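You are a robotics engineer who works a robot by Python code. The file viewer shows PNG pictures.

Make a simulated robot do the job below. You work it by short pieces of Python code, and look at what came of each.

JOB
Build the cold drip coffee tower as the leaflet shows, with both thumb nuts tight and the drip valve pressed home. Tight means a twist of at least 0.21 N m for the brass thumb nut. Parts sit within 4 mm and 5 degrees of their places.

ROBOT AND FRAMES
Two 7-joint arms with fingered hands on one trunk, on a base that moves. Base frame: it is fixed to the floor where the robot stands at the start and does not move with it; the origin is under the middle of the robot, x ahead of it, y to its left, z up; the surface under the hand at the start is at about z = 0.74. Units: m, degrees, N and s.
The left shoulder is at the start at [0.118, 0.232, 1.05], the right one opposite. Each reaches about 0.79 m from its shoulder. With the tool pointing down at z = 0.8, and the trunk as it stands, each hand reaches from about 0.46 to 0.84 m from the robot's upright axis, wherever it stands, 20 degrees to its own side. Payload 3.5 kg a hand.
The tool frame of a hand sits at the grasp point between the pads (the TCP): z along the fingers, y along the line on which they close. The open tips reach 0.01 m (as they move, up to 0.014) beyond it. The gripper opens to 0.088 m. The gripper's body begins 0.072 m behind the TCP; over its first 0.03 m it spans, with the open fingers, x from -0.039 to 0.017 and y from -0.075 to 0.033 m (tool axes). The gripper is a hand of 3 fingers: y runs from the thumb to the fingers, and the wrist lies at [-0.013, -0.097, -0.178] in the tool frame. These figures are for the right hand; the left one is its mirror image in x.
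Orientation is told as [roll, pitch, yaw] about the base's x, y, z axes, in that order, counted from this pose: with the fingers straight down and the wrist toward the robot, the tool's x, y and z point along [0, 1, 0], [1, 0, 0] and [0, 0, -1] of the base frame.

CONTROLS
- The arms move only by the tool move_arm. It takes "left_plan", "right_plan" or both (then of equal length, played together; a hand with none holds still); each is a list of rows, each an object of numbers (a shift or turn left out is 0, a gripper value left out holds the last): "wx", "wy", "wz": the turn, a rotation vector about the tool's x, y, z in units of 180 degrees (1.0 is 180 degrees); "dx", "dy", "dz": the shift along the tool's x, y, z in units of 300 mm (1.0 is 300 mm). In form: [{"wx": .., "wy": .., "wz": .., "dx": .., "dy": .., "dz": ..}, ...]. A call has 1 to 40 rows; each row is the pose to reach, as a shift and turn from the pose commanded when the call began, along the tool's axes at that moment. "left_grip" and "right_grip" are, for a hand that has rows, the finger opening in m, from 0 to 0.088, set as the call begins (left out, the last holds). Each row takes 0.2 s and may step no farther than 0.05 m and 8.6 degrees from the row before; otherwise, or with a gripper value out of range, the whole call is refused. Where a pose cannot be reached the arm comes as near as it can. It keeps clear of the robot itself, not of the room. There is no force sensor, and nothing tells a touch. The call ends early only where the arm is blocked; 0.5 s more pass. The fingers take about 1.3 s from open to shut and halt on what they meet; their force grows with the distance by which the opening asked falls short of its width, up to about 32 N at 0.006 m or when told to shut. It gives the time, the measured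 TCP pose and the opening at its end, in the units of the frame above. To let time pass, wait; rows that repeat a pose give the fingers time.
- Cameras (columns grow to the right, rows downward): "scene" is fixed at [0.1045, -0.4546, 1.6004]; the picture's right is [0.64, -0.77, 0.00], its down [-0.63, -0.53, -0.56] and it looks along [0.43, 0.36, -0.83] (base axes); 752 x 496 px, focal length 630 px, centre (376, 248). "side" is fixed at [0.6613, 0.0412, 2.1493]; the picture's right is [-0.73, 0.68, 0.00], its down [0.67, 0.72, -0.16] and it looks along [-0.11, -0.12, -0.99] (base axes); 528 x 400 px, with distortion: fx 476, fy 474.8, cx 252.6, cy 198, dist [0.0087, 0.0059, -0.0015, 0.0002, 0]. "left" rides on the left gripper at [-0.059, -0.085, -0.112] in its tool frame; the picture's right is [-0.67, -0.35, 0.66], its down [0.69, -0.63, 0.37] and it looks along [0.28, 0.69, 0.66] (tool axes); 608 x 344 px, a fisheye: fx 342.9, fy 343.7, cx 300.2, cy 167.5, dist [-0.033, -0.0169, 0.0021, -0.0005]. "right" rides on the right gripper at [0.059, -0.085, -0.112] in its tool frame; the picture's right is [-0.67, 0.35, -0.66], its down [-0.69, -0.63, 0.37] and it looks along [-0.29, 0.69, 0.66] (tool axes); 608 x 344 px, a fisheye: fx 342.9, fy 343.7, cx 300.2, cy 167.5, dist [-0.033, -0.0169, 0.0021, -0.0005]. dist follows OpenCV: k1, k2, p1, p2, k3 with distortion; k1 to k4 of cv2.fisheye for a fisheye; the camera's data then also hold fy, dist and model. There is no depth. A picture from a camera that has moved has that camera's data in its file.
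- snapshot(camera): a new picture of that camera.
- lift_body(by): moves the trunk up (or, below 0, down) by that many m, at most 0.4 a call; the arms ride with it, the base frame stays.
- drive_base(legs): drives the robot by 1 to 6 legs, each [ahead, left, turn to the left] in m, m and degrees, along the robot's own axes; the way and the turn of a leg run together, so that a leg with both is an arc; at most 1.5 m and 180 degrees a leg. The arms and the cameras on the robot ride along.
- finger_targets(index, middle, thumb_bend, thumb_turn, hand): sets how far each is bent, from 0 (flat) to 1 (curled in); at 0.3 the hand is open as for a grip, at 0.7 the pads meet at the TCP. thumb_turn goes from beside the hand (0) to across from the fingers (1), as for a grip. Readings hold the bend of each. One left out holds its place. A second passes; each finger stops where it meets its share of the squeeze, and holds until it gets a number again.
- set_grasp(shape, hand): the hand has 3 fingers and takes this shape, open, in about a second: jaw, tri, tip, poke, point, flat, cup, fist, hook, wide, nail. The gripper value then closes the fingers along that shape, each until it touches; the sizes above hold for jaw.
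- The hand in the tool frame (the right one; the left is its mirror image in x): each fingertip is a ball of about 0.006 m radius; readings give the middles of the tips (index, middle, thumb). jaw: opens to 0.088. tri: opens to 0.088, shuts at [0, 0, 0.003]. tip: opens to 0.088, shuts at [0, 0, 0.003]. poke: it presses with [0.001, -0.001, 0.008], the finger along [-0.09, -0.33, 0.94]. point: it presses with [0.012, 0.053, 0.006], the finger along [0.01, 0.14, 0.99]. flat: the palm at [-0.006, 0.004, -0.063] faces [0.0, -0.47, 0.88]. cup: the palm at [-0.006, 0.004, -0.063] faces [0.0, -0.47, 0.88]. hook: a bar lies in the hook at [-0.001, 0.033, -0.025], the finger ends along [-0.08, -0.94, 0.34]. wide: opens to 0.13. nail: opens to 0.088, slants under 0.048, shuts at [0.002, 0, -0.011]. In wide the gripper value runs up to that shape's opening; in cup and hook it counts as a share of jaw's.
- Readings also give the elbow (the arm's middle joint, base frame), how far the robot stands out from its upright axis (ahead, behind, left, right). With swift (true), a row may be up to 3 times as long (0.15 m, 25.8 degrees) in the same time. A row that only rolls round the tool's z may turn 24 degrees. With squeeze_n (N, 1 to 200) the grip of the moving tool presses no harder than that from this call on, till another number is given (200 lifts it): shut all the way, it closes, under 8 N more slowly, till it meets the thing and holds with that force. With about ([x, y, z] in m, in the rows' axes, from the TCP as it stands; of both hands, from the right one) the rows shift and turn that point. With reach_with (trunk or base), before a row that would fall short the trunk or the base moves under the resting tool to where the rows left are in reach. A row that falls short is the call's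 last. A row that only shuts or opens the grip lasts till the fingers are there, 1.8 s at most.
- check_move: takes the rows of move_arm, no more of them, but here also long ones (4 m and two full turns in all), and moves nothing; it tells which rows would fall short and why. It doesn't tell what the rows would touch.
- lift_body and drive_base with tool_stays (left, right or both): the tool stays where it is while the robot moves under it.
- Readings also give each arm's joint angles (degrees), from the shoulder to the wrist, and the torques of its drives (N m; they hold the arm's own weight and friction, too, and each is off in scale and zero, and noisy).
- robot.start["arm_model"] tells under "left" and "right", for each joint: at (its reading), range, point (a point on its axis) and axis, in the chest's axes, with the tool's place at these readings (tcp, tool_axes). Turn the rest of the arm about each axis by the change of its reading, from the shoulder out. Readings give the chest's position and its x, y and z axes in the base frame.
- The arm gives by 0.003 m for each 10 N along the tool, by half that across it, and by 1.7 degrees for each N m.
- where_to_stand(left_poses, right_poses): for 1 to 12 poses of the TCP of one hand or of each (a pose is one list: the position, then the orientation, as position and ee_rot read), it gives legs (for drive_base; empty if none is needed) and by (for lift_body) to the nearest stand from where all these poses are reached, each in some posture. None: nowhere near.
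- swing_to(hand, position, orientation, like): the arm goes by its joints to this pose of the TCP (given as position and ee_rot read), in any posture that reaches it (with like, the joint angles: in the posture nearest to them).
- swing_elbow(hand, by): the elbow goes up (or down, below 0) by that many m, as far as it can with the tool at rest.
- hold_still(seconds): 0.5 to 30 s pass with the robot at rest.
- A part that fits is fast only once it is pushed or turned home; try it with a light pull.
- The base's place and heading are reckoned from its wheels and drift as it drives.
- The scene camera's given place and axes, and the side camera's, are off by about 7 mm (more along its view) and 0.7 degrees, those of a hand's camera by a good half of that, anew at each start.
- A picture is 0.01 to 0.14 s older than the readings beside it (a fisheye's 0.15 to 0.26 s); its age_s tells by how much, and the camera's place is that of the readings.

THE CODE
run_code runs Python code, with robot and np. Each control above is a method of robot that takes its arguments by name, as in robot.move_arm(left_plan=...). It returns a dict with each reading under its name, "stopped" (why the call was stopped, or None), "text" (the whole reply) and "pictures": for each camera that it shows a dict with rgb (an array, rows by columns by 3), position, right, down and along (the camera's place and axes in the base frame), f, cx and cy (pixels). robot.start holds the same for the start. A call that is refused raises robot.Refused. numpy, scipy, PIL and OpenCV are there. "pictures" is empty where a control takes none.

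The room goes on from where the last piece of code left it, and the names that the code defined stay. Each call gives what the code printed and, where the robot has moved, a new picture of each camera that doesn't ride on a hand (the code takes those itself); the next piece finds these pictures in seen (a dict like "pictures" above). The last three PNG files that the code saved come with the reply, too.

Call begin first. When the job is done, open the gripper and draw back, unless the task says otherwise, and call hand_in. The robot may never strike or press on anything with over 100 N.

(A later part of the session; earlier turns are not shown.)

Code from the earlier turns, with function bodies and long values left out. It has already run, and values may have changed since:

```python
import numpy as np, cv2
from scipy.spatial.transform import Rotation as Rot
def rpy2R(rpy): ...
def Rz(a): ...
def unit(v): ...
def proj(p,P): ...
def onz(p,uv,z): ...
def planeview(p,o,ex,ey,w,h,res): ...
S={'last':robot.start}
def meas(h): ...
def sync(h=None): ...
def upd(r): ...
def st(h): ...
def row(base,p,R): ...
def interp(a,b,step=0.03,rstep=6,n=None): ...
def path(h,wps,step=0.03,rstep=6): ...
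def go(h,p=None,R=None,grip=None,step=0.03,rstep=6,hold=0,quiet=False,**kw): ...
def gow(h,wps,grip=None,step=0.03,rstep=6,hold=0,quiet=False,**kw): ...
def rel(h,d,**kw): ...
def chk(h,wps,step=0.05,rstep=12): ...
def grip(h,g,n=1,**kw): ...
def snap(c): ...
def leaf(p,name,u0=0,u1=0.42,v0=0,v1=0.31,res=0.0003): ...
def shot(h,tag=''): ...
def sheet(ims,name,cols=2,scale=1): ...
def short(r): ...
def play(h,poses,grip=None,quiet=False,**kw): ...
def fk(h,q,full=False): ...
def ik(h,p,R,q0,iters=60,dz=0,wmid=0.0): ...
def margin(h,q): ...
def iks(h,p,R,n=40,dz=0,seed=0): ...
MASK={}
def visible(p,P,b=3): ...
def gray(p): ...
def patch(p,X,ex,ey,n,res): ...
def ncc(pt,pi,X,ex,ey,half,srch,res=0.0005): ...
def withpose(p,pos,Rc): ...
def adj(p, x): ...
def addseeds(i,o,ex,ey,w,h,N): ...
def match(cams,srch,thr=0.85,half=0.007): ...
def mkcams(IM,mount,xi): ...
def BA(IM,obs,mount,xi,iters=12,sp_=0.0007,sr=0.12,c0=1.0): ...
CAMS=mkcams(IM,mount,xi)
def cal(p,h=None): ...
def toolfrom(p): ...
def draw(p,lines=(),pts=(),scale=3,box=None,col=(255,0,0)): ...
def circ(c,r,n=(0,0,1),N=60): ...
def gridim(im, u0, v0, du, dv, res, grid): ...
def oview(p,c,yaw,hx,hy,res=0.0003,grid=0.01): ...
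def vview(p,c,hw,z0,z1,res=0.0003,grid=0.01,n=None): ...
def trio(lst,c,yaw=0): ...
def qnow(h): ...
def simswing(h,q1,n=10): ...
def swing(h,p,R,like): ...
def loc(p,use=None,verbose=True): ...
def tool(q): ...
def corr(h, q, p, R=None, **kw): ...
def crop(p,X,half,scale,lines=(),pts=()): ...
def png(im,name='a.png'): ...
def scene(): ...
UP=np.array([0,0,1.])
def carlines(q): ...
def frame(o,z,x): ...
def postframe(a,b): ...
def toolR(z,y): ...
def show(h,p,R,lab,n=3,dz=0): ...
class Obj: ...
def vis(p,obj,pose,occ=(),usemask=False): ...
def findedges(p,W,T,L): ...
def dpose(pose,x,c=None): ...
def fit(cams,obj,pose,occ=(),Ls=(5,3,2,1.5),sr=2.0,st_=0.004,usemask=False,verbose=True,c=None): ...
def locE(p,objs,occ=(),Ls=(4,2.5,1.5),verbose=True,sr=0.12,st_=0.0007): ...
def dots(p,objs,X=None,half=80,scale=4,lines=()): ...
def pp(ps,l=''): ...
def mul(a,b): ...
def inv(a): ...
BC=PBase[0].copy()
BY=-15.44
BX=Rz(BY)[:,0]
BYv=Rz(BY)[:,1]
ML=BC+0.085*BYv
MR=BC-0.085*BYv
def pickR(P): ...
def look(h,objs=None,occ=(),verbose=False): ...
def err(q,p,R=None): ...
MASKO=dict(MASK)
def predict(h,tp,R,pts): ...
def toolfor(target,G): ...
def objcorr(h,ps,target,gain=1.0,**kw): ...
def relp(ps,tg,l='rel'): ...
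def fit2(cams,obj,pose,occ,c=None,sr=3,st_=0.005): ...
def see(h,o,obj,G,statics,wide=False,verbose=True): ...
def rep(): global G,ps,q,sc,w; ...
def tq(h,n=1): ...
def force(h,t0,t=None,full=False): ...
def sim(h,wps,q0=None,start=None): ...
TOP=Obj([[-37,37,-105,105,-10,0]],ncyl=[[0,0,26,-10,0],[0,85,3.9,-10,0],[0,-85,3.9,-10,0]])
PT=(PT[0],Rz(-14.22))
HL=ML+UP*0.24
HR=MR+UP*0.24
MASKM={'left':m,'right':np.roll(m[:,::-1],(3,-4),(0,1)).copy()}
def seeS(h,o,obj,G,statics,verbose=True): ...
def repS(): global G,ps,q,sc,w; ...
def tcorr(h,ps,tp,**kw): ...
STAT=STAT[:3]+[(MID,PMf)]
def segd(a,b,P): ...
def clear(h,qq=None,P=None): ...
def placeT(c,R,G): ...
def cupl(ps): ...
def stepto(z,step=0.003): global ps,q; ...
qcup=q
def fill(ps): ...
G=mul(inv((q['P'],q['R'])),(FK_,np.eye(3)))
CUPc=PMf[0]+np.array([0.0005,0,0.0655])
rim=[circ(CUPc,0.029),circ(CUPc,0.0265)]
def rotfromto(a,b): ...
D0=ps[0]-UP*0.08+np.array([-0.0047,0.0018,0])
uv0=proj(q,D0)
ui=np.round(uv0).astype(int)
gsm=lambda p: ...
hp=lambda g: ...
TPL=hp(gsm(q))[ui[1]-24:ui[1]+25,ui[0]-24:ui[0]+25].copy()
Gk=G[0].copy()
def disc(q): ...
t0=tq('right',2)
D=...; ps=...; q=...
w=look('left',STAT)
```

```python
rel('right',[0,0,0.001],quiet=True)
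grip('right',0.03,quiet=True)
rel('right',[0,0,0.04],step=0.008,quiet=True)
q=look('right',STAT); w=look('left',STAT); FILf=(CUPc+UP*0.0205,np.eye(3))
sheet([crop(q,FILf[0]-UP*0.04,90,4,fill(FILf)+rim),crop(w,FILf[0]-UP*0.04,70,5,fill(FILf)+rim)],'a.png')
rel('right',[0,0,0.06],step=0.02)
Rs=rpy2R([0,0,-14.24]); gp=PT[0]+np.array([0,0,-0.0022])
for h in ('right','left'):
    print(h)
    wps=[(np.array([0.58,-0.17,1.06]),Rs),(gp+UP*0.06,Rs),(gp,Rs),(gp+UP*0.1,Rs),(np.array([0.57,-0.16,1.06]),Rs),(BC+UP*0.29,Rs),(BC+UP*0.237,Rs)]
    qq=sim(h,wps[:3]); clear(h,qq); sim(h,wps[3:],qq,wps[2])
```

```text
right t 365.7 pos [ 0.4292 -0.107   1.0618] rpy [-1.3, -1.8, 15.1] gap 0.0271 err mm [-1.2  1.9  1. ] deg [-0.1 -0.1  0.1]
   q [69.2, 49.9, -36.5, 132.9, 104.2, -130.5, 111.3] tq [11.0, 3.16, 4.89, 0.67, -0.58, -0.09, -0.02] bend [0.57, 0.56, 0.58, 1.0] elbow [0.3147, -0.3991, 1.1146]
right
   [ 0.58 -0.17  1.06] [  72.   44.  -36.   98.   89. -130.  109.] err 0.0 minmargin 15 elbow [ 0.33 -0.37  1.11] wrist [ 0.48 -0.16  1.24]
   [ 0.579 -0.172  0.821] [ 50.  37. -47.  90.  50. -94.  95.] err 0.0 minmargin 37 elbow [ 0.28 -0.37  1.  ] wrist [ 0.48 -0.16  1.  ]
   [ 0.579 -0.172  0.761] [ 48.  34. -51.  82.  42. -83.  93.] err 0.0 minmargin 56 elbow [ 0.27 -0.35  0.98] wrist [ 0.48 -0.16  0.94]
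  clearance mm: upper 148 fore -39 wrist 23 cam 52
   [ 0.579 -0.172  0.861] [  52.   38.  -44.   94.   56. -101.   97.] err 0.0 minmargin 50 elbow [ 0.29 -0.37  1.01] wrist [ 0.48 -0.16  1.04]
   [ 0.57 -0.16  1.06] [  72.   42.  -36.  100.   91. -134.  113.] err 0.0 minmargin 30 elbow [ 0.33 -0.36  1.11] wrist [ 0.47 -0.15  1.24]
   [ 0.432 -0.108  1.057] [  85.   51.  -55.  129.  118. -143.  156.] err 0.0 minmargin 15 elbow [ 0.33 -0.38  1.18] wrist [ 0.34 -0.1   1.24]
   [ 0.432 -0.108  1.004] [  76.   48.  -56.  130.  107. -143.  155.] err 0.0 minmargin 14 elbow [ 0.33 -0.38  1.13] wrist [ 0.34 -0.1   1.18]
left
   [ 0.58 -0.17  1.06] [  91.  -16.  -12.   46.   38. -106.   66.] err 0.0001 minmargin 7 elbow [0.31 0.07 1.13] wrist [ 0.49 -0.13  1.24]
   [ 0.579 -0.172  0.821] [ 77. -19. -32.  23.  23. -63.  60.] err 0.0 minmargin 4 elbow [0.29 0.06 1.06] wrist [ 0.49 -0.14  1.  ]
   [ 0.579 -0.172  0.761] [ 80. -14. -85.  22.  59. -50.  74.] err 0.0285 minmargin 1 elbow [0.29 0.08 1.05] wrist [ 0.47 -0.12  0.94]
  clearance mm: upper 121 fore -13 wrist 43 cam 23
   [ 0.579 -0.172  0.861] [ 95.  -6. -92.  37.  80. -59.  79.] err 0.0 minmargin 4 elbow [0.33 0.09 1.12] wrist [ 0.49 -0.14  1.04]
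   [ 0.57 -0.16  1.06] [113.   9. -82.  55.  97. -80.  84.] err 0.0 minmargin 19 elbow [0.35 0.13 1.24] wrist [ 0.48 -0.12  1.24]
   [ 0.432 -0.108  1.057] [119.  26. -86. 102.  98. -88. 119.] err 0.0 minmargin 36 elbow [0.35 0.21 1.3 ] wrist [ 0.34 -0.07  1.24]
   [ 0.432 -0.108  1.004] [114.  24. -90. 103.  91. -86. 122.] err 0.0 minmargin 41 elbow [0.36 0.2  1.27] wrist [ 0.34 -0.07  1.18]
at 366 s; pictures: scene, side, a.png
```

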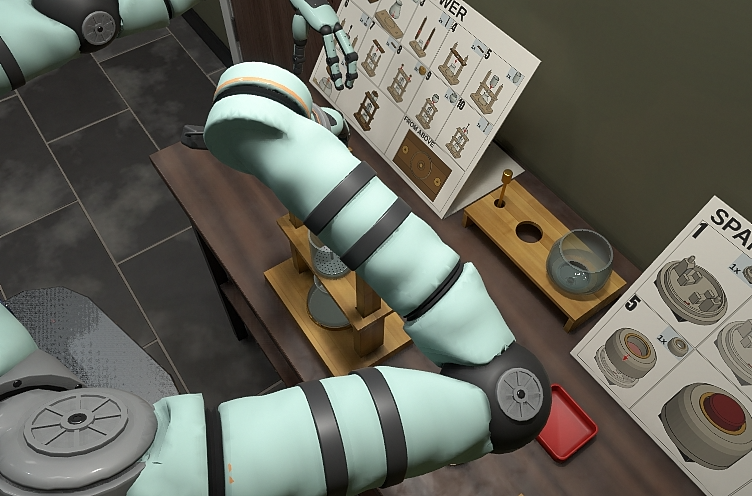

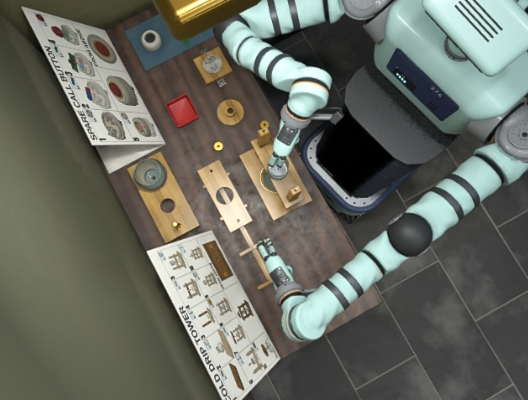

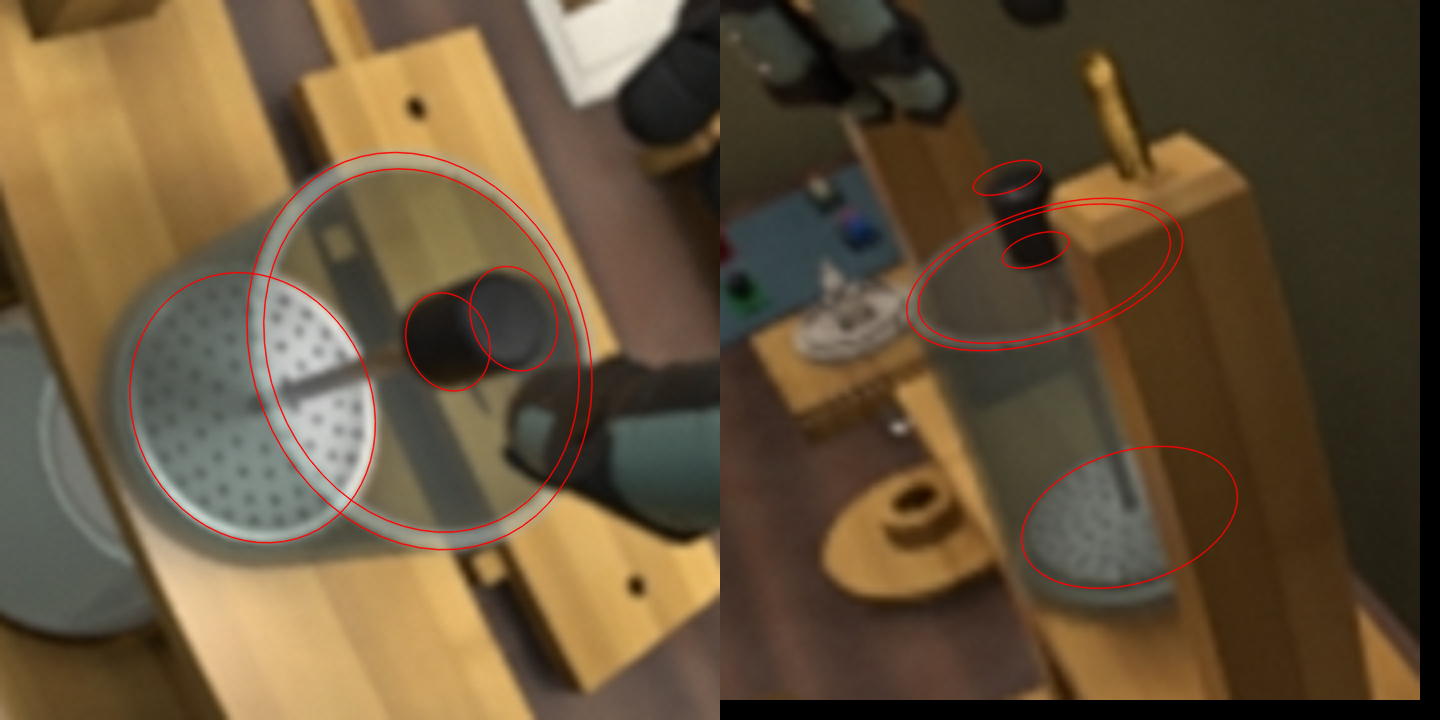

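```python
RT=rpy2R([0,0,-14.24+90]); gp=PT[0]+PT[1]@np.array([0,-0.065,-0.0008])
Gn=mul(inv((gp,RT)),PT); T1=toolfor((BC+UP*0.29,Rz(BY)),Gn); T2=toolfor((BC+UP*0.239,Rz(BY)),Gn)
wps=[(np.array([0.52,-0.22,1.07]),rpy2R([0,0,45])),(gp+UP*0.2,RT),(gp+UP*0.06,RT),(gp,RT),(gp+UP*0.1,RT),(np.array([0.55,-0.22,1.06]),RT),T1,T2]
qq=sim('right',wps[:4]); clear('right',qq); qq=sim('right',wps[4:],qq,wps[3]); clear('right',qq); chk('right',wps,0.05,10)
sheet([oview(c,[PT[0][0],PT[0][1],z],-14.24,0.04,0.06,0.0003,0.005) for z in (0.7495,0.7535) for c in (CAMS[7],CAMS[10],CAMS[15])],'a.png',3)
```

```text
[ 0.52 -0.22  1.07] [  54.   46.   -6.  103.  112. -122.   39.] err 0.0 minmargin 14 elbow [ 0.28 -0.41  1.05] wrist [ 0.46 -0.3   1.25]
   [ 0.563 -0.235  0.962] [  53.   33.   -1.   77.  114. -127.   -8.] err 0.0 minmargin 37 elbow [ 0.3  -0.36  1.01] wrist [ 0.55 -0.33  1.14]
   [ 0.563 -0.235  0.822] [  44.   23.    3.   66.   93. -113.  -33.] err 0.0 minmargin 38 elbow [ 0.27 -0.33  0.96] wrist [ 0.55 -0.33  1.  ]
   [ 0.563 -0.235  0.762] [  43.   20.    4.   56.   85. -103.  -46.] err 0.0 minmargin 43 elbow [ 0.26 -0.31  0.95] wrist [ 0.55 -0.33  0.94]
  clearance mm: upper 123 fore 74 wrist 111 cam 101
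   [ 0.563 -0.235  0.862] [  46.   25.    3.   71.   98. -119.  -25.] err 0.0 minmargin 44 elbow [ 0.27 -0.33  0.97] wrist [ 0.55 -0.33  1.04]
   [ 0.55 -0.22  1.06] [  62.   40.   -6.   81.  128. -133.    8.] err 0.0 minmargin 31 elbow [ 0.32 -0.38  1.07] wrist [ 0.54 -0.32  1.24]
   [ 0.415 -0.171  1.057] [  49.   47.   -7.  119.  132. -124.   30.] err 0.0 minmargin 25 elbow [ 0.26 -0.42  1.03] wrist [ 0.4  -0.27  1.23]
   [ 0.415 -0.171  1.006] [  41.   42.   -6.  120.  124. -124.   25.] err 0.0 minmargin 24 elbow [ 0.24 -0.41  0.99] wrist [ 0.4  -0.27  1.18]
  clearance mm: upper 209 fore 115 wrist 49 cam 103
every row is in reach
right fingertips at the last pose, as now bent (base frame): [[0.414, -0.146, 1.002], [0.428, -0.15, 1.001], [0.41, -0.19, 1.002]]
at 366 s; pictures: scene, side, a.png
```

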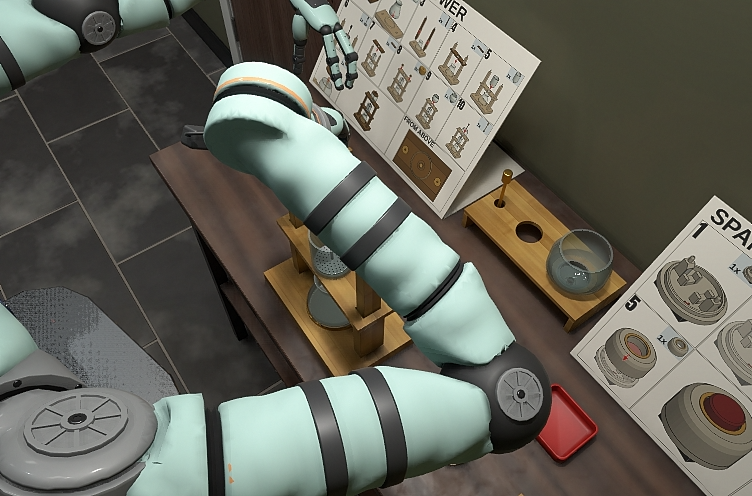

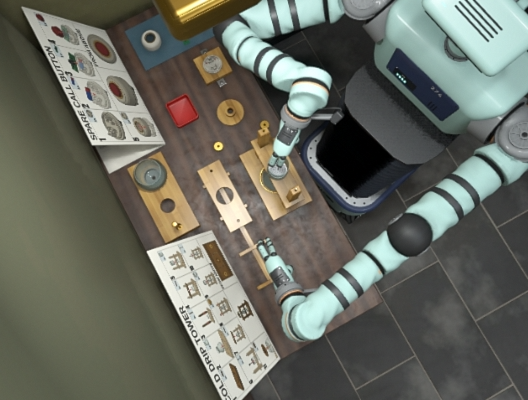

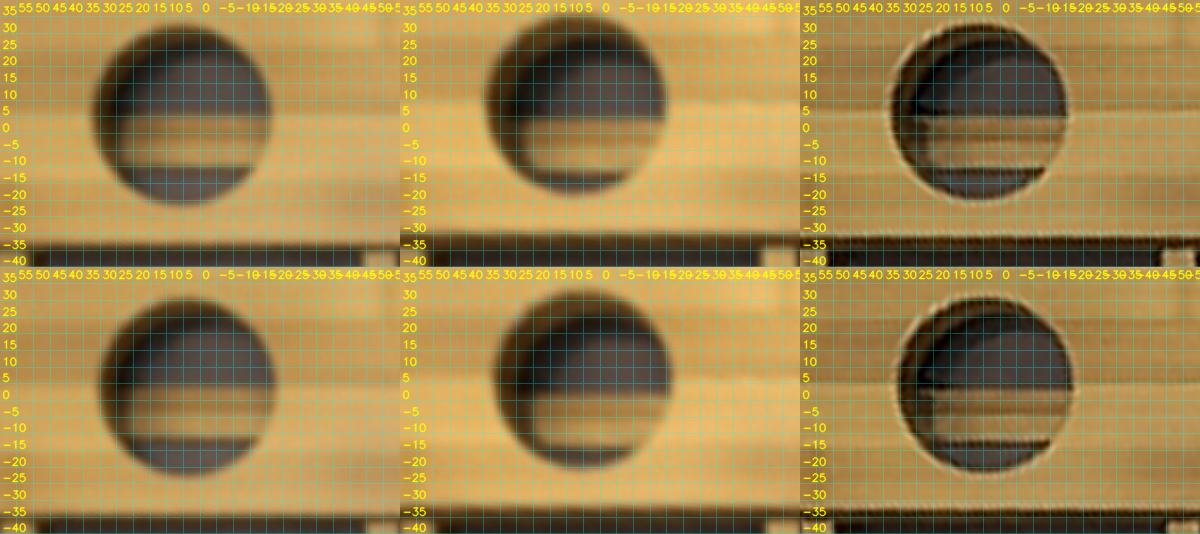

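```python
gp=PT[0]+PT[1]@np.array([0,-0.065,-0.0022]); MASK['right']=MASKO['right']
r=gow('right',[(np.array([0.52,-0.22,1.07]),rpy2R([0,0,45])),(gp+UP*0.22,RT),(gp+UP*0.05,RT)],grip=0.088); clear('right'); assert not r.get('bad')
objs=[(TOP,PT)]
q=look('right',objs,verbose=True); err(q,gp,RT)
for dz in (0.02,0.012):
    r=corr('right',q,gp+[0,0,dz],RT,step=0.01,quiet=True); q=look('right',objs); err(q,gp,RT)
print(q['tips'])
png(dots(q,objs,scale=2,lines=[circ(q['P']+q['R']@t-UP*0.012,0.006) for t in q['tips']]))
```

```text
right t 369.9 pos [ 0.565  -0.2325  0.8114] rpy [0.3, 0.0, 75.7] gap 0.0866 err mm [2.4 2.4 0.3] deg [ 0.1  0.3 -0.1]
   q [43.5, 21.4, 4.4, 65.8, 90.7, -112.4, -33.8] tq [13.03, 4.73, 2.2, 4.47, 0.31, 0.18, 0.0] bend [0.31, 0.3, 0.3, 0.97] elbow [0.2613, -0.3212, 0.9527]
  clearance mm: upper 127 fore 75 wrist 108 cam 97
locE n 353 med 0.16 [ 0.01 -0.08 -0.02] [-0.3 -0.4 -0.1]
  err mm [ 1.1  2.8 49.9] [-0.07  0.33 -0.01] true-cmd [ 1.1  2.8 -0.1]
  err mm [ 0.5  0.2 18.1] [-0.06 -0.26 -0.  ] true-cmd [ 1.6  2.9 -1.9]
  err mm [ 0.2  0.8 12.3] [0.32 0.09 0.01] true-cmd [ 1.8  3.7 -1.6]
[[ 0.0079  0.0488  0.0022]
 [-0.0071  0.0499  0.0036]
 [ 0.0003 -0.05    0.0005]]
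at 373 s; pictures: scene, side, a.png
```

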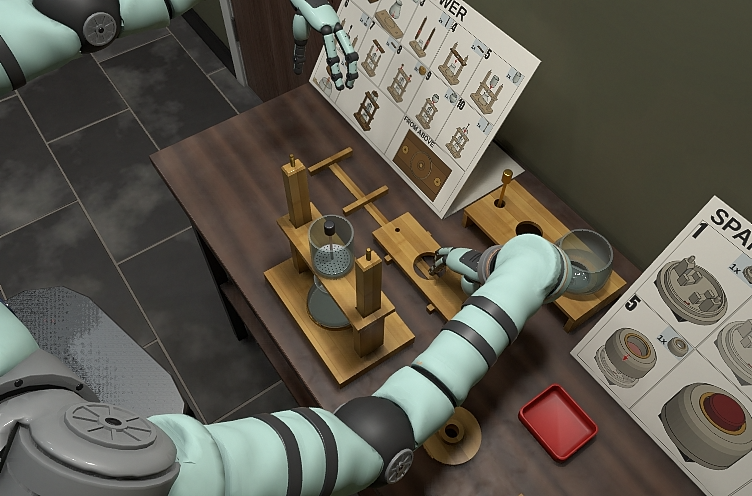

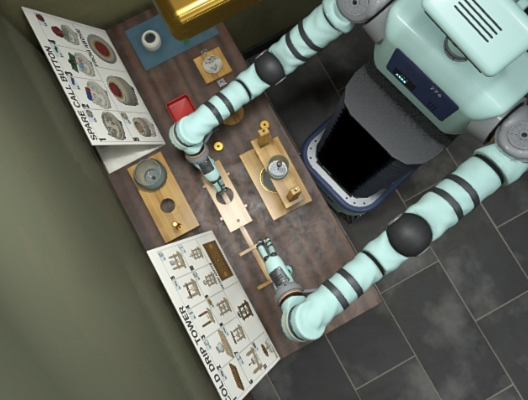

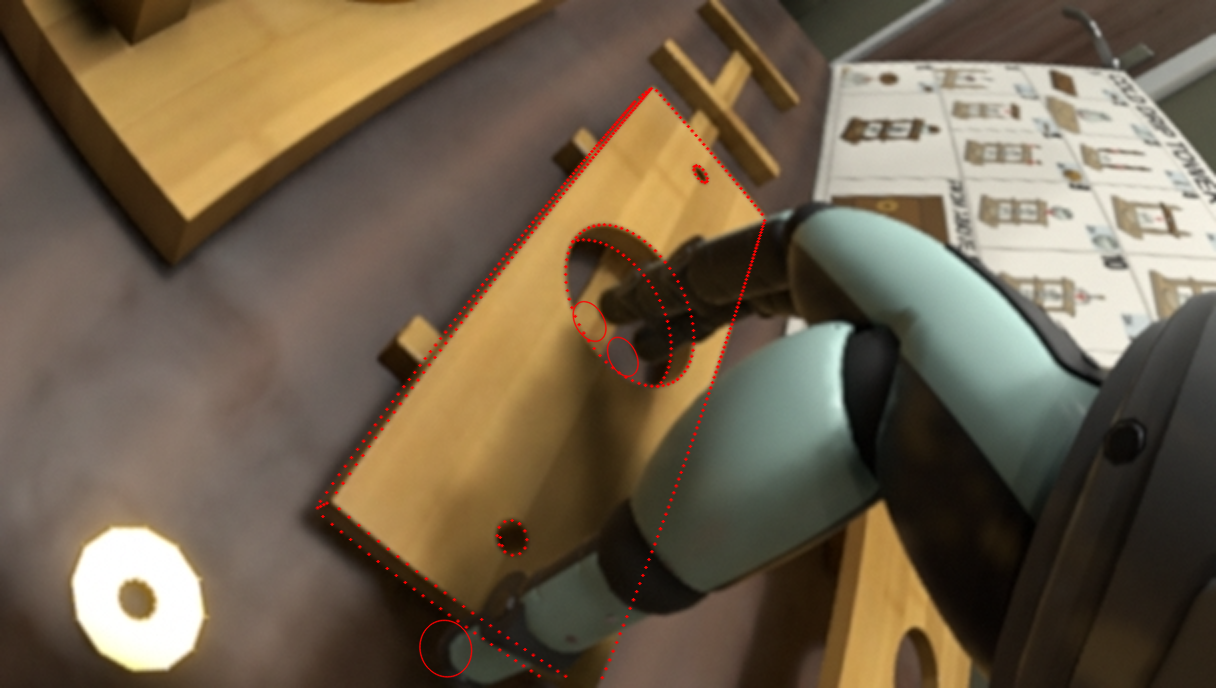

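```python
gp=PT[0]+PT[1]@np.array([0,-0.0652,-0.0028])
for dz in (0.003,0.0):
    r=corr('right',q,gp+[0,0,dz],None,step=0.005,quiet=True); q=look('right',objs); err(q,gp,RT)
r=grip('right',0.0,squeeze_n=12); print(r['right_fingertips'])
MASK['right']=np.maximum(MASKO['right'],MASKM['right'])
q=look('right'); w=look('left',STAT); sc=scene()
ps=fit([q,sc],TOP,PT,usemask=True,c=q['P'],Ls=(8,5,3,2)); G=mul(inv((q['P'],q['R'])),ps); relp(ps,PT)
rel('right',[0,0,0.015],step=0.005)
q=look('right'); sc=scene(); w=look('left',STAT); ps=mul((q['P'],q['R']),G)
ps=fit([q,sc,w],TOP,ps,STAT,usemask=True,c=q['P'],Ls=(8,5,3,2)); G=mul(inv((q['P'],q['R'])),ps); relp(ps,PT); print(S['last']['right_fingertips'],G[0])
png(dots(q,[(TOP,ps)],scale=2)); png(dots(sc,[(TOP,ps)],ps[0],80,6),'b.png')
```

```text
err mm [-0.7 -1.   2.5] [0.47 0.07 0.04] true-cmd [ 1.1  2.7 -2.1]
  err mm [ 0.8 -0.2 -0.3] [0.38 0.05 0.02] true-cmd [ 1.9  2.5 -2.4]
right t 376.5 pos [ 0.5639 -0.2363  0.7605] rpy [0.1, -0.3, 75.8] gap 0.0787 err mm [ 2.5  1.4 -2.1] deg [0.2 0.1 0. ]
   q [42.7, 19.8, 4.8, 57.2, 85.4, -103.9, -45.4] tq [13.0, 3.46, 1.74, 4.41, 0.53, 0.04, 0.0] bend [0.35, 0.34, 0.34, 0.98] elbow [0.2631, -0.3136, 0.9486]
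[[0.0076, 0.0439, 0.0044], [-0.0077, 0.0457, 0.0032], [0.0004, -0.0462, 0.003]]
fit n [247, 325] med 0.28 d deg [0.29 0.29 0.26] mm [ 0.65  0.23 -0.65] sd [0.16 0.34 0.06] [0.16 0.22 0.43]
rel mm [ 0.3  0.4 -0.4] deg [0.22 0.35 0.26]
right t 378.5 pos [ 0.5622 -0.2345  0.7782] rpy [0.1, -0.2, 75.7] gap 0.0759 err mm [0.8 3.2 0.6] deg [ 0.1  0.1 -0.1]
   q [42.7, 20.4, 4.5, 60.6, 87.3, -106.8, -41.4] tq [14.28, 5.0, 1.91, 4.29, 0.63, 0.1, 0.01] bend [0.37, 0.35, 0.36, 0.98] elbow [0.2614, -0.3156, 0.9495]
fit n [261, 335, 433] med 0.18 d deg [-0.32  0.94 -0.39] mm [-0.22 -0.55  0.55] sd [0.12 0.24 0.05] [0.09 0.1  0.21]
rel mm [-0.4 -0.  16.9] deg [-0.32  1.15 -0.21]
[[0.0072, 0.0424, 0.0035], [-0.0076, 0.0443, 0.0033], [0.0005, -0.0431, 0.0025]] [ 0.0002  0.0651 -0.0021]
at 379 s; pictures: scene, side, a.png, b.png
```

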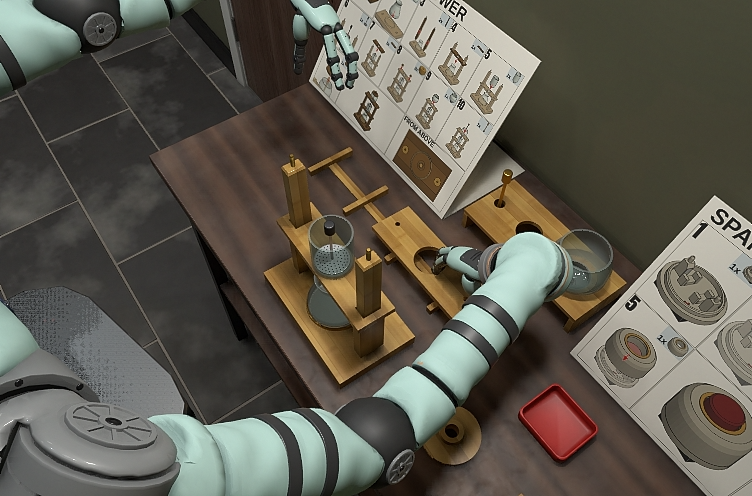

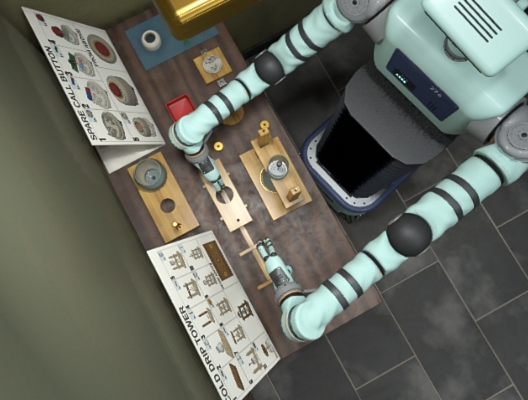

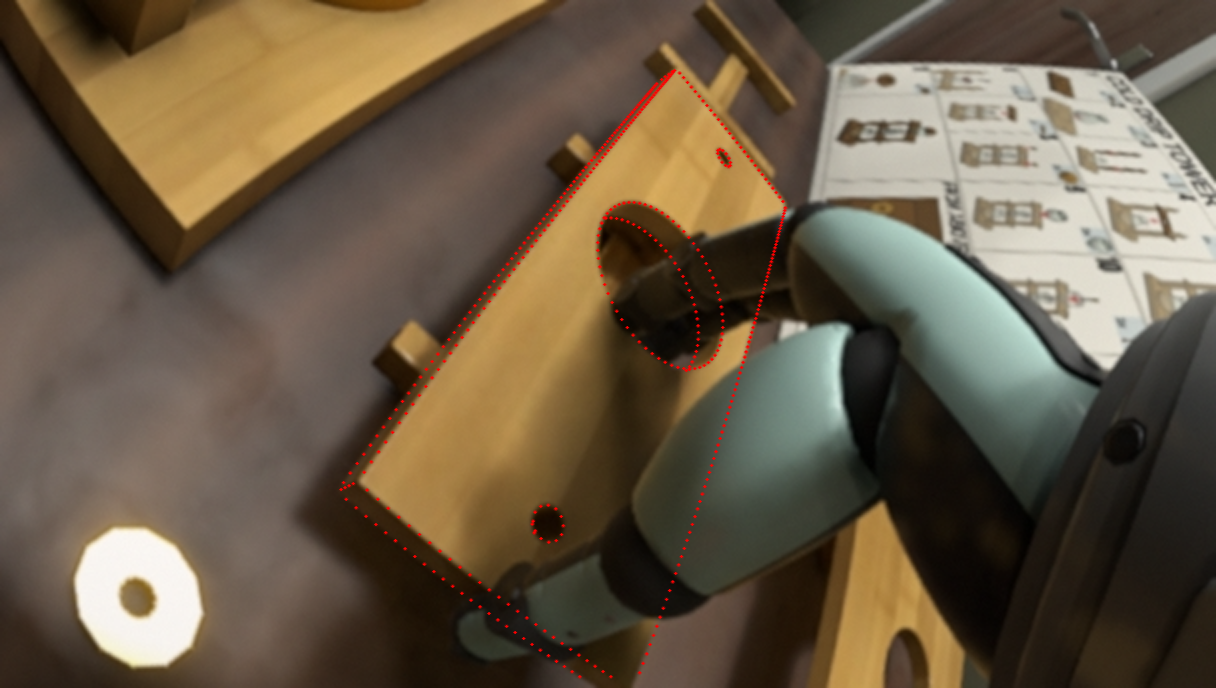

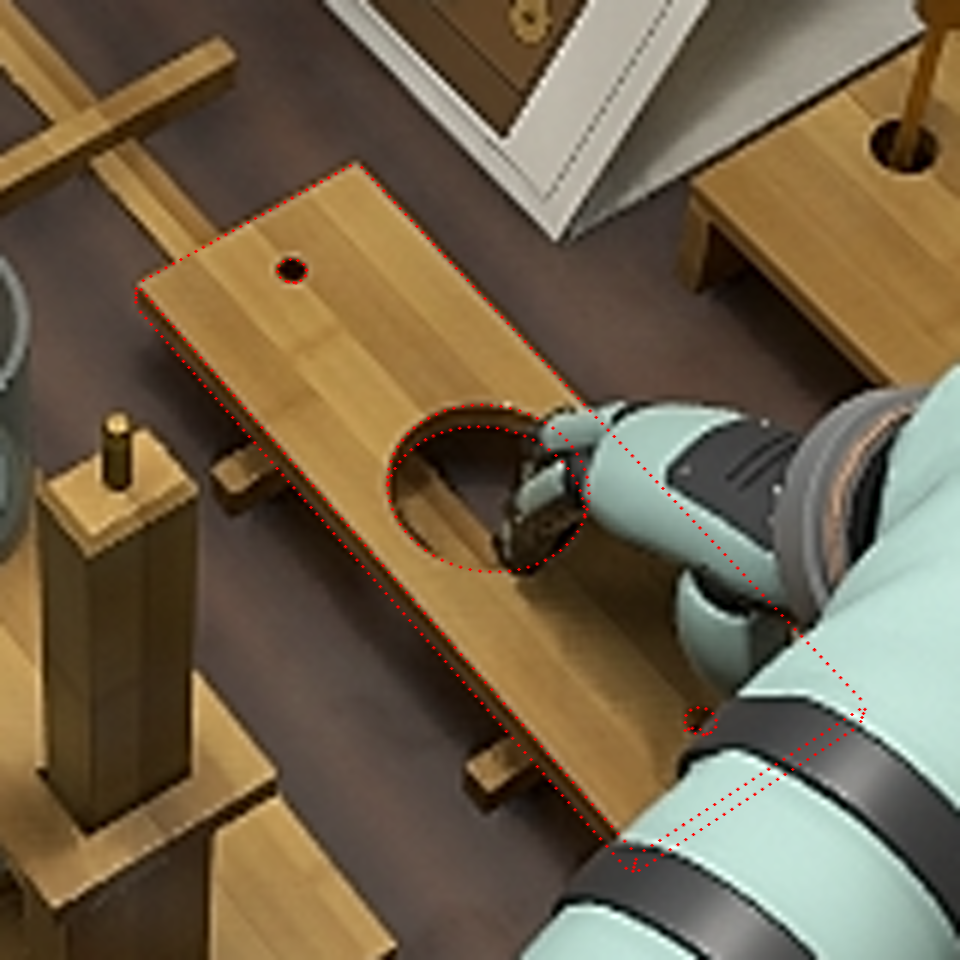

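```python
for rp,tp in [([-20,-15,-80],[0.55,0.11,1.06]),([-20,-15,-65],[0.53,0.12,1.06]),([-25,-15,-85],[0.56,0.10,1.05])]:
    predict('left',tp,rpy2R(rp),[HL,HR,BC+UP*0.115,BC])
go('left',[0.55,0.11,1.06],rpy2R([-20,-15,-80]))
w=look('left',STAT,verbose=True); sc=scene()
cs=[w,sc,qcup]
sheet([oview(c,M+UP*0.248,BY,0.015,0.015,0.00007,0.002) for M in (ML,MR) for c in cs],'a.png',3)
sheet([vview(c,M,0.02,0.985,1.025,0.0001,0.002) for M in (ML,MR) for c in cs],'b.png',3)
```

```text
[-20. -15. -80.] cam [0.514 0.22  1.159] [[420.0, 109.0], [400.0, 43.0], [438.0, 157.0], [454.0, 215.0]] [  69.   14.   14.   63.  135. -157.   27.] 0.0 elbow [0.35 0.25 1.05] wrist [0.6  0.26 1.19]
[-20. -15. -65.] cam [0.466 0.217 1.159] [[442.0, 108.0], [447.0, 32.0], [470.0, 154.0], [481.0, 214.0]] [  59.   15.   14.   84.  125. -144.   34.] 0.0001 elbow [0.32 0.27 1.  ] wrist [0.54 0.27 1.19]
[-25. -15. -85.] cam [0.544 0.214 1.15 ] [[411.0, 112.0], [382.0, 54.0], [419.0, 167.0], [432.0, 228.0]] [  77.   14.   17.   44.  137. -163.   23.] 0.0001 elbow [0.36 0.24 1.09] wrist [0.63 0.24 1.18]
left t 380.7 pos [0.548  0.1103 1.0598] rpy [-19.6, -14.8, -80.2] gap 0.0812 err mm [-2.   0.3 -0.2] deg [ 0.3 -0.3 -0.1]
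   q [67.7, 20.6, 4.1, 64.7, 135.1, -142.4, 18.4] tq [19.23, 3.9, 0.96, 2.19, 0.6, 0.57, 0.01] bend [0.35, 0.33, 0.33, 0.98] elbow [0.3438, 0.2839, 1.0523]
locE n 693 med 0.24 [ 0.03 -0.05  0.06] [-0.3 -0.1  0.8]
at 381 s; pictures: scene, side, a.png, b.png
```

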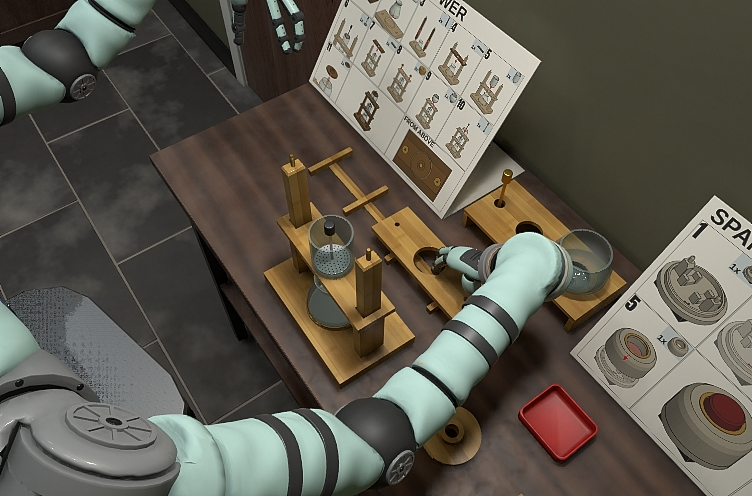

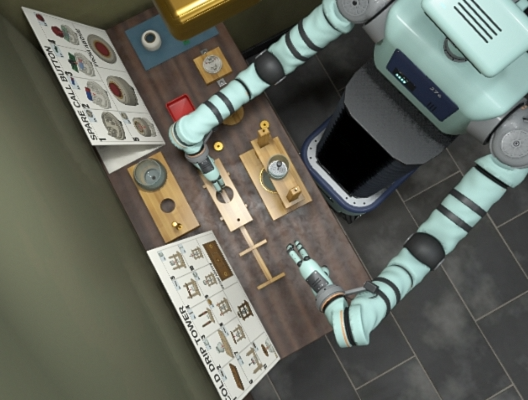

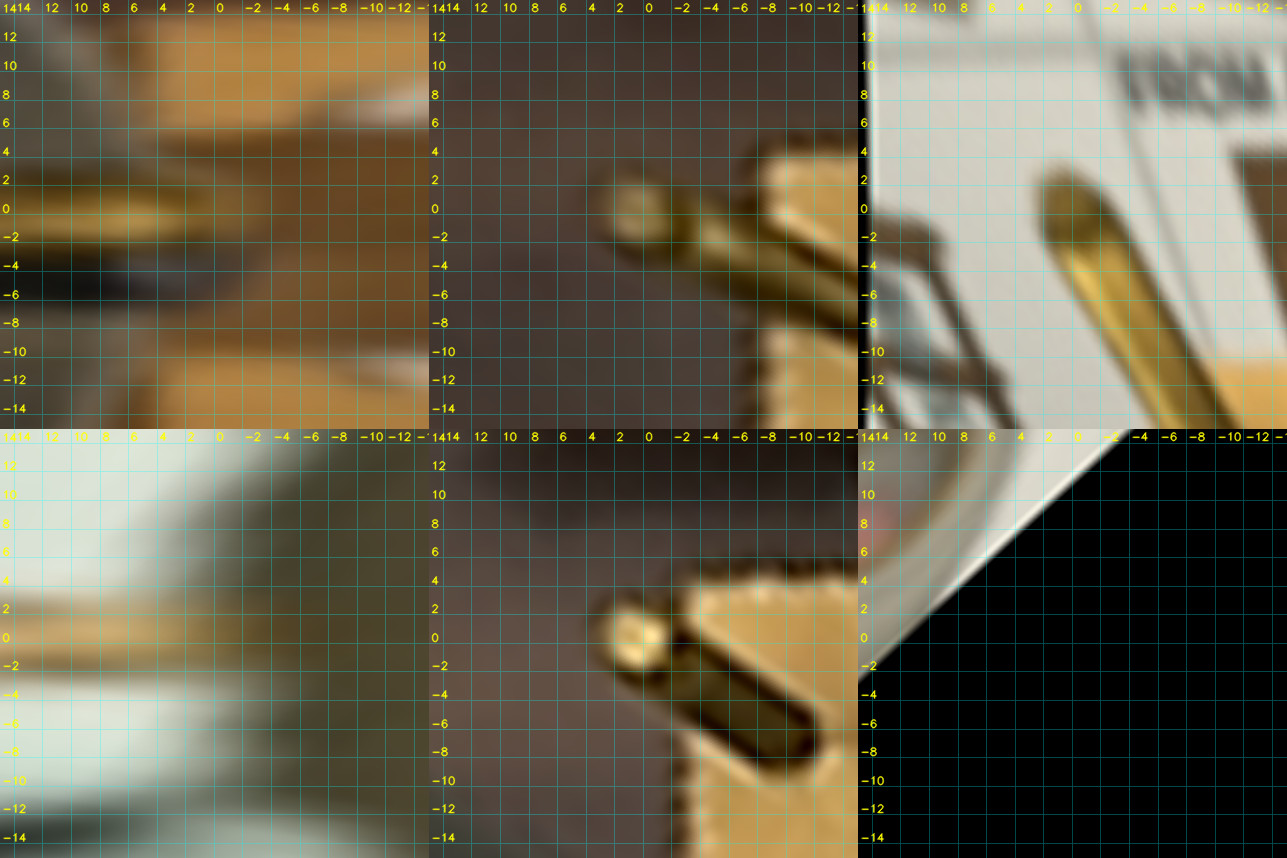

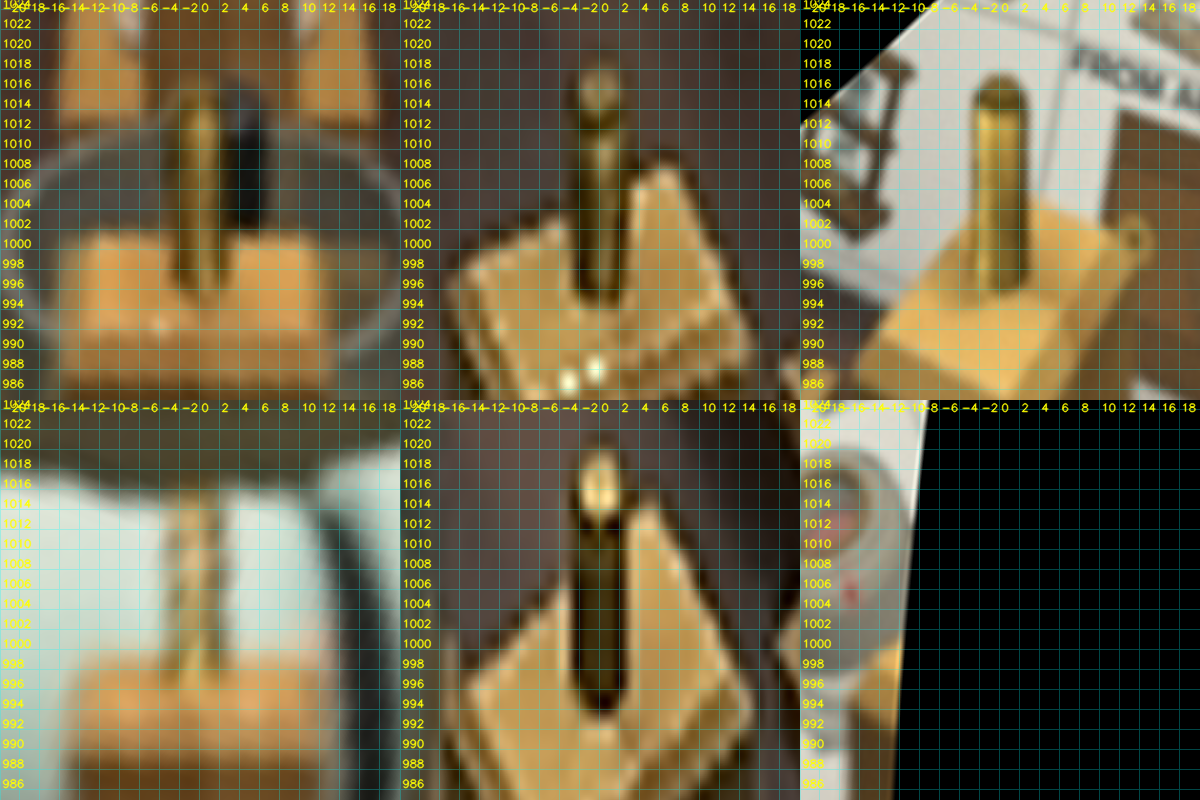

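```python
TC=BC+BX*0.0003+BYv*0.0004; tg=(TC+UP*0.240,Rz(BY))
T=toolfor((TC+UP*0.271,Rz(BY)),G)
r=gow('right',[(gp+UP*0.12,RT),(np.array([0.55,-0.23,1.06]),RT),(T[0]+UP*0.022,T[1]),T],step=0.02); assert not r.get('bad'); clear('right')
H,O,OBJ='right','left',TOP; t0=tq(H,2)
repS()
objcorr(H,ps,(TC+UP*0.263,Rz(BY)),step=0.004,quiet=True); repS()
png(dots(w,[(TOP,ps)]+STAT,BC+UP*0.23,100,5)); png(dots(q,[(TOP,ps)]+STAT,scale=2),'b.png')
png(dots(sc,[(TOP,ps)]+STAT,BC+UP*0.23,100,5),'c.png')
```

```text
right t 386.9 pos [ 0.4181 -0.1687  1.0345] rpy [-1.1, -0.6, 74.6] gap 0.0752 err mm [ 2.3  2.  -1.2] deg [-0.  -0.1 -0.1]
   q [45.2, 44.7, -6.2, 121.1, 127.8, -123.4, 28.4] tq [11.63, 4.69, 3.75, 2.03, 0.27, 0.24, -0.01] bend [0.37, 0.35, 0.35, 0.98] elbow [0.2566, -0.421, 1.0147]
  clearance mm: upper 206 fore 135 wrist 78 cam 128
rel mm [ 1.3  1.7 30.8] deg [0.   0.48 0.16]
  G [ 0.5 64.8 -2.4] [ 1.1  0.4 89.9] true-cmd [ 2.3  1.8 -0.9] F [-0.3 -0.6  0.7] [[0.0069, 0.0421, 0.0027], [-0.0076, 0.0443, 0.0033], [0.0004, -0.045, 0.003]]
rel mm [-0.5  0.2 22.8] deg [ 0.04 -0.05  0.19]
  G [ 0.5 64.9 -2.4] [ 1.   0.3 89.9] true-cmd [ 1.9  1.8 -0.7] F [-0.  -0.1  0.3] [[0.0069, 0.0421, 0.0027], [-0.0076, 0.0443, 0.0033], [0.0004, -0.045, 0.003]]
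at 391 s; pictures: scene, side, a.png, b.png, c.png
```

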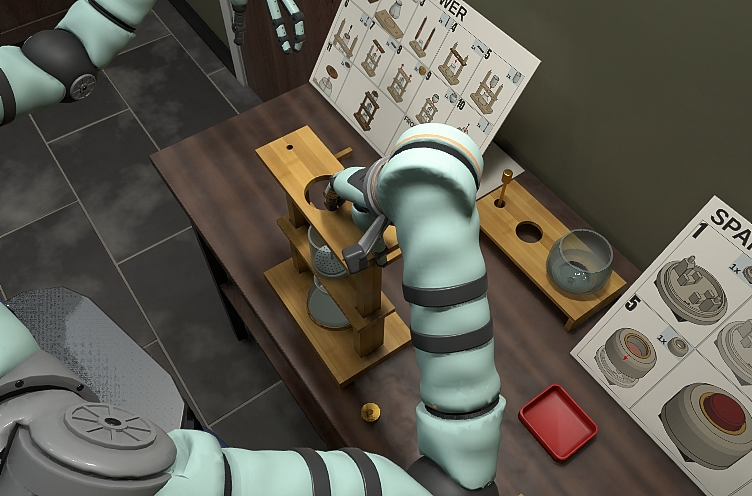

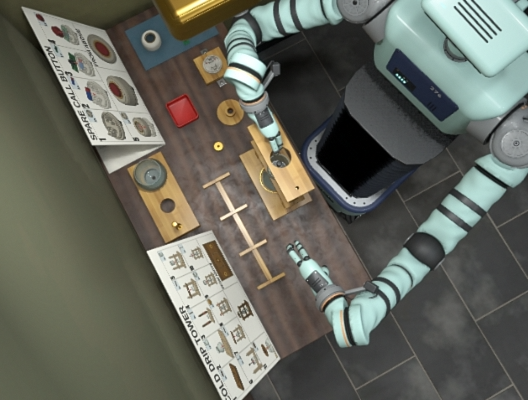

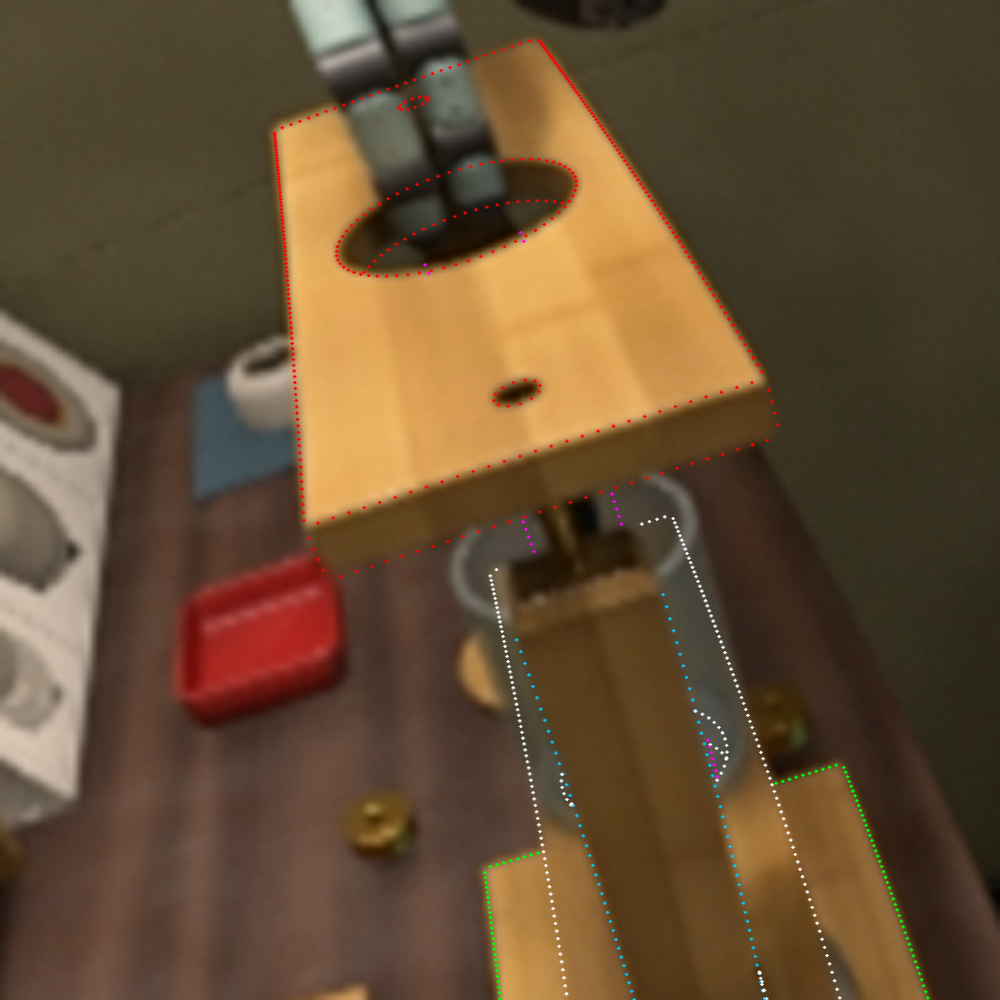

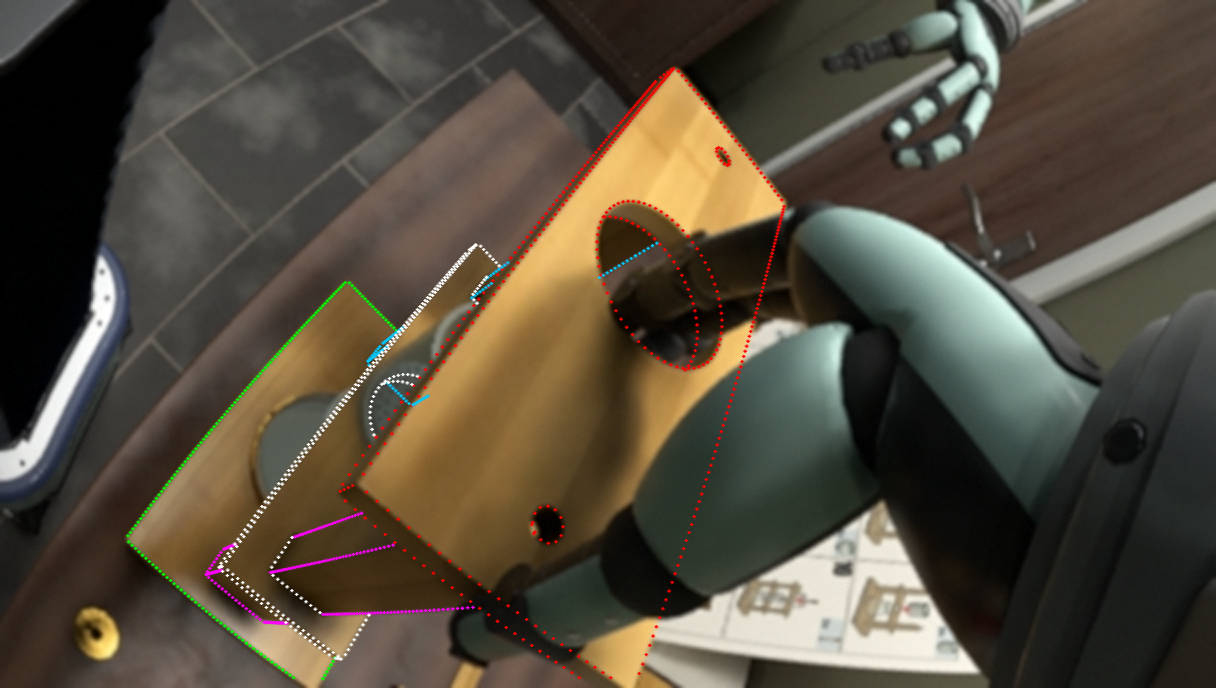

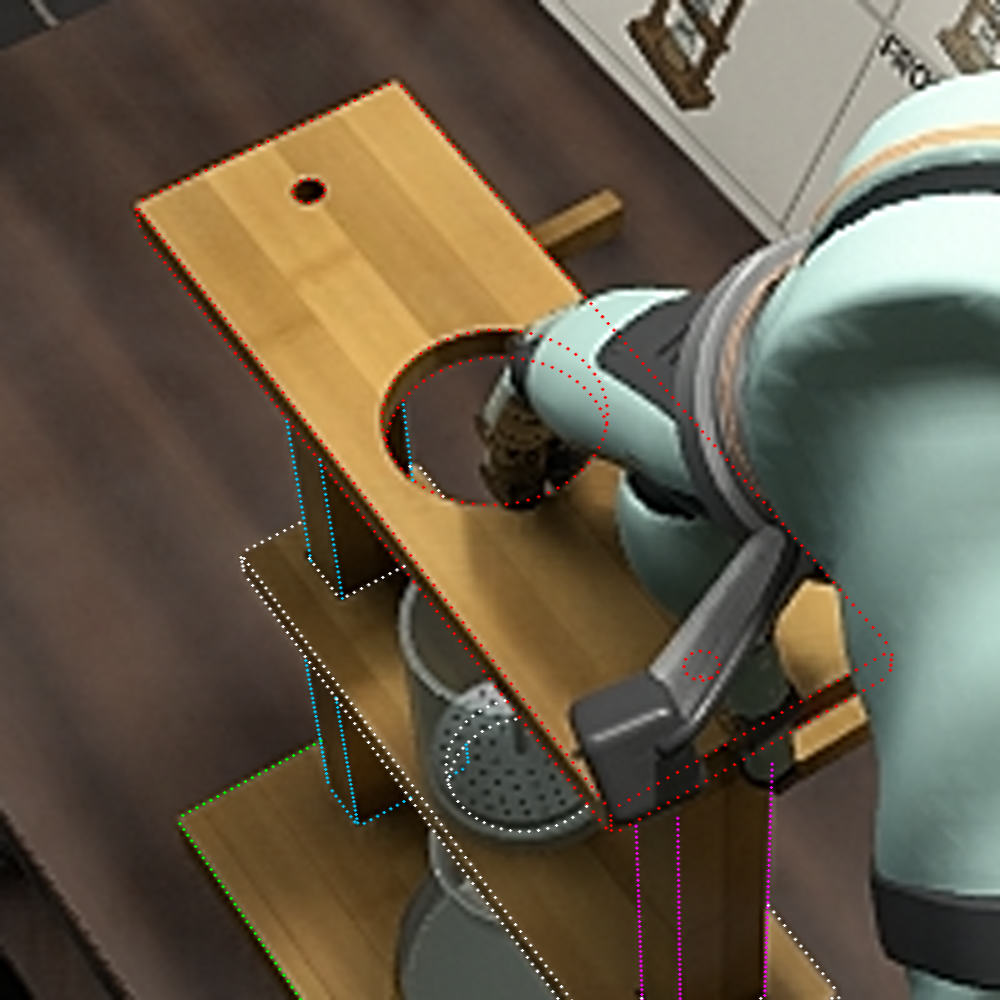

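```python
t0=tq(H,2)
for z in (0.2595,0.256,0.252,0.247,0.2425):
    tcorr(H,ps,TC+UP*z,step=0.002,quiet=True); repS()
    tilt=np.degrees(np.arccos(ps[1][2,2]))
    if force(H,t0)[2]>2.5 or abs(ps[0][2]-BC[2]-z)>0.002 or tilt>1.2: print('resist',tilt); break
png(dots(w,[(TOP,ps)]+STAT,BC+UP*0.23,100,5)); png(dots(q,[(TOP,ps)]+STAT,scale=2),'b.png')
```

```text
rel mm [-0.7 -0.6 19.2] deg [-0.38 -2.26  1.13]
  G [ 1.2 64.5 -1.4] [-0.2 -1.1 88.8] true-cmd [ 1.9  1.9 -0.5] F [ 0.2  0.4 -0.3] [[0.0071, 0.0404, 0.0045], [-0.0068, 0.0435, 0.0051], [-0.001, -0.045, 0.0017]]
resist 2.295739367364292
at 394 s; pictures: scene, side, a.png, b.png
```

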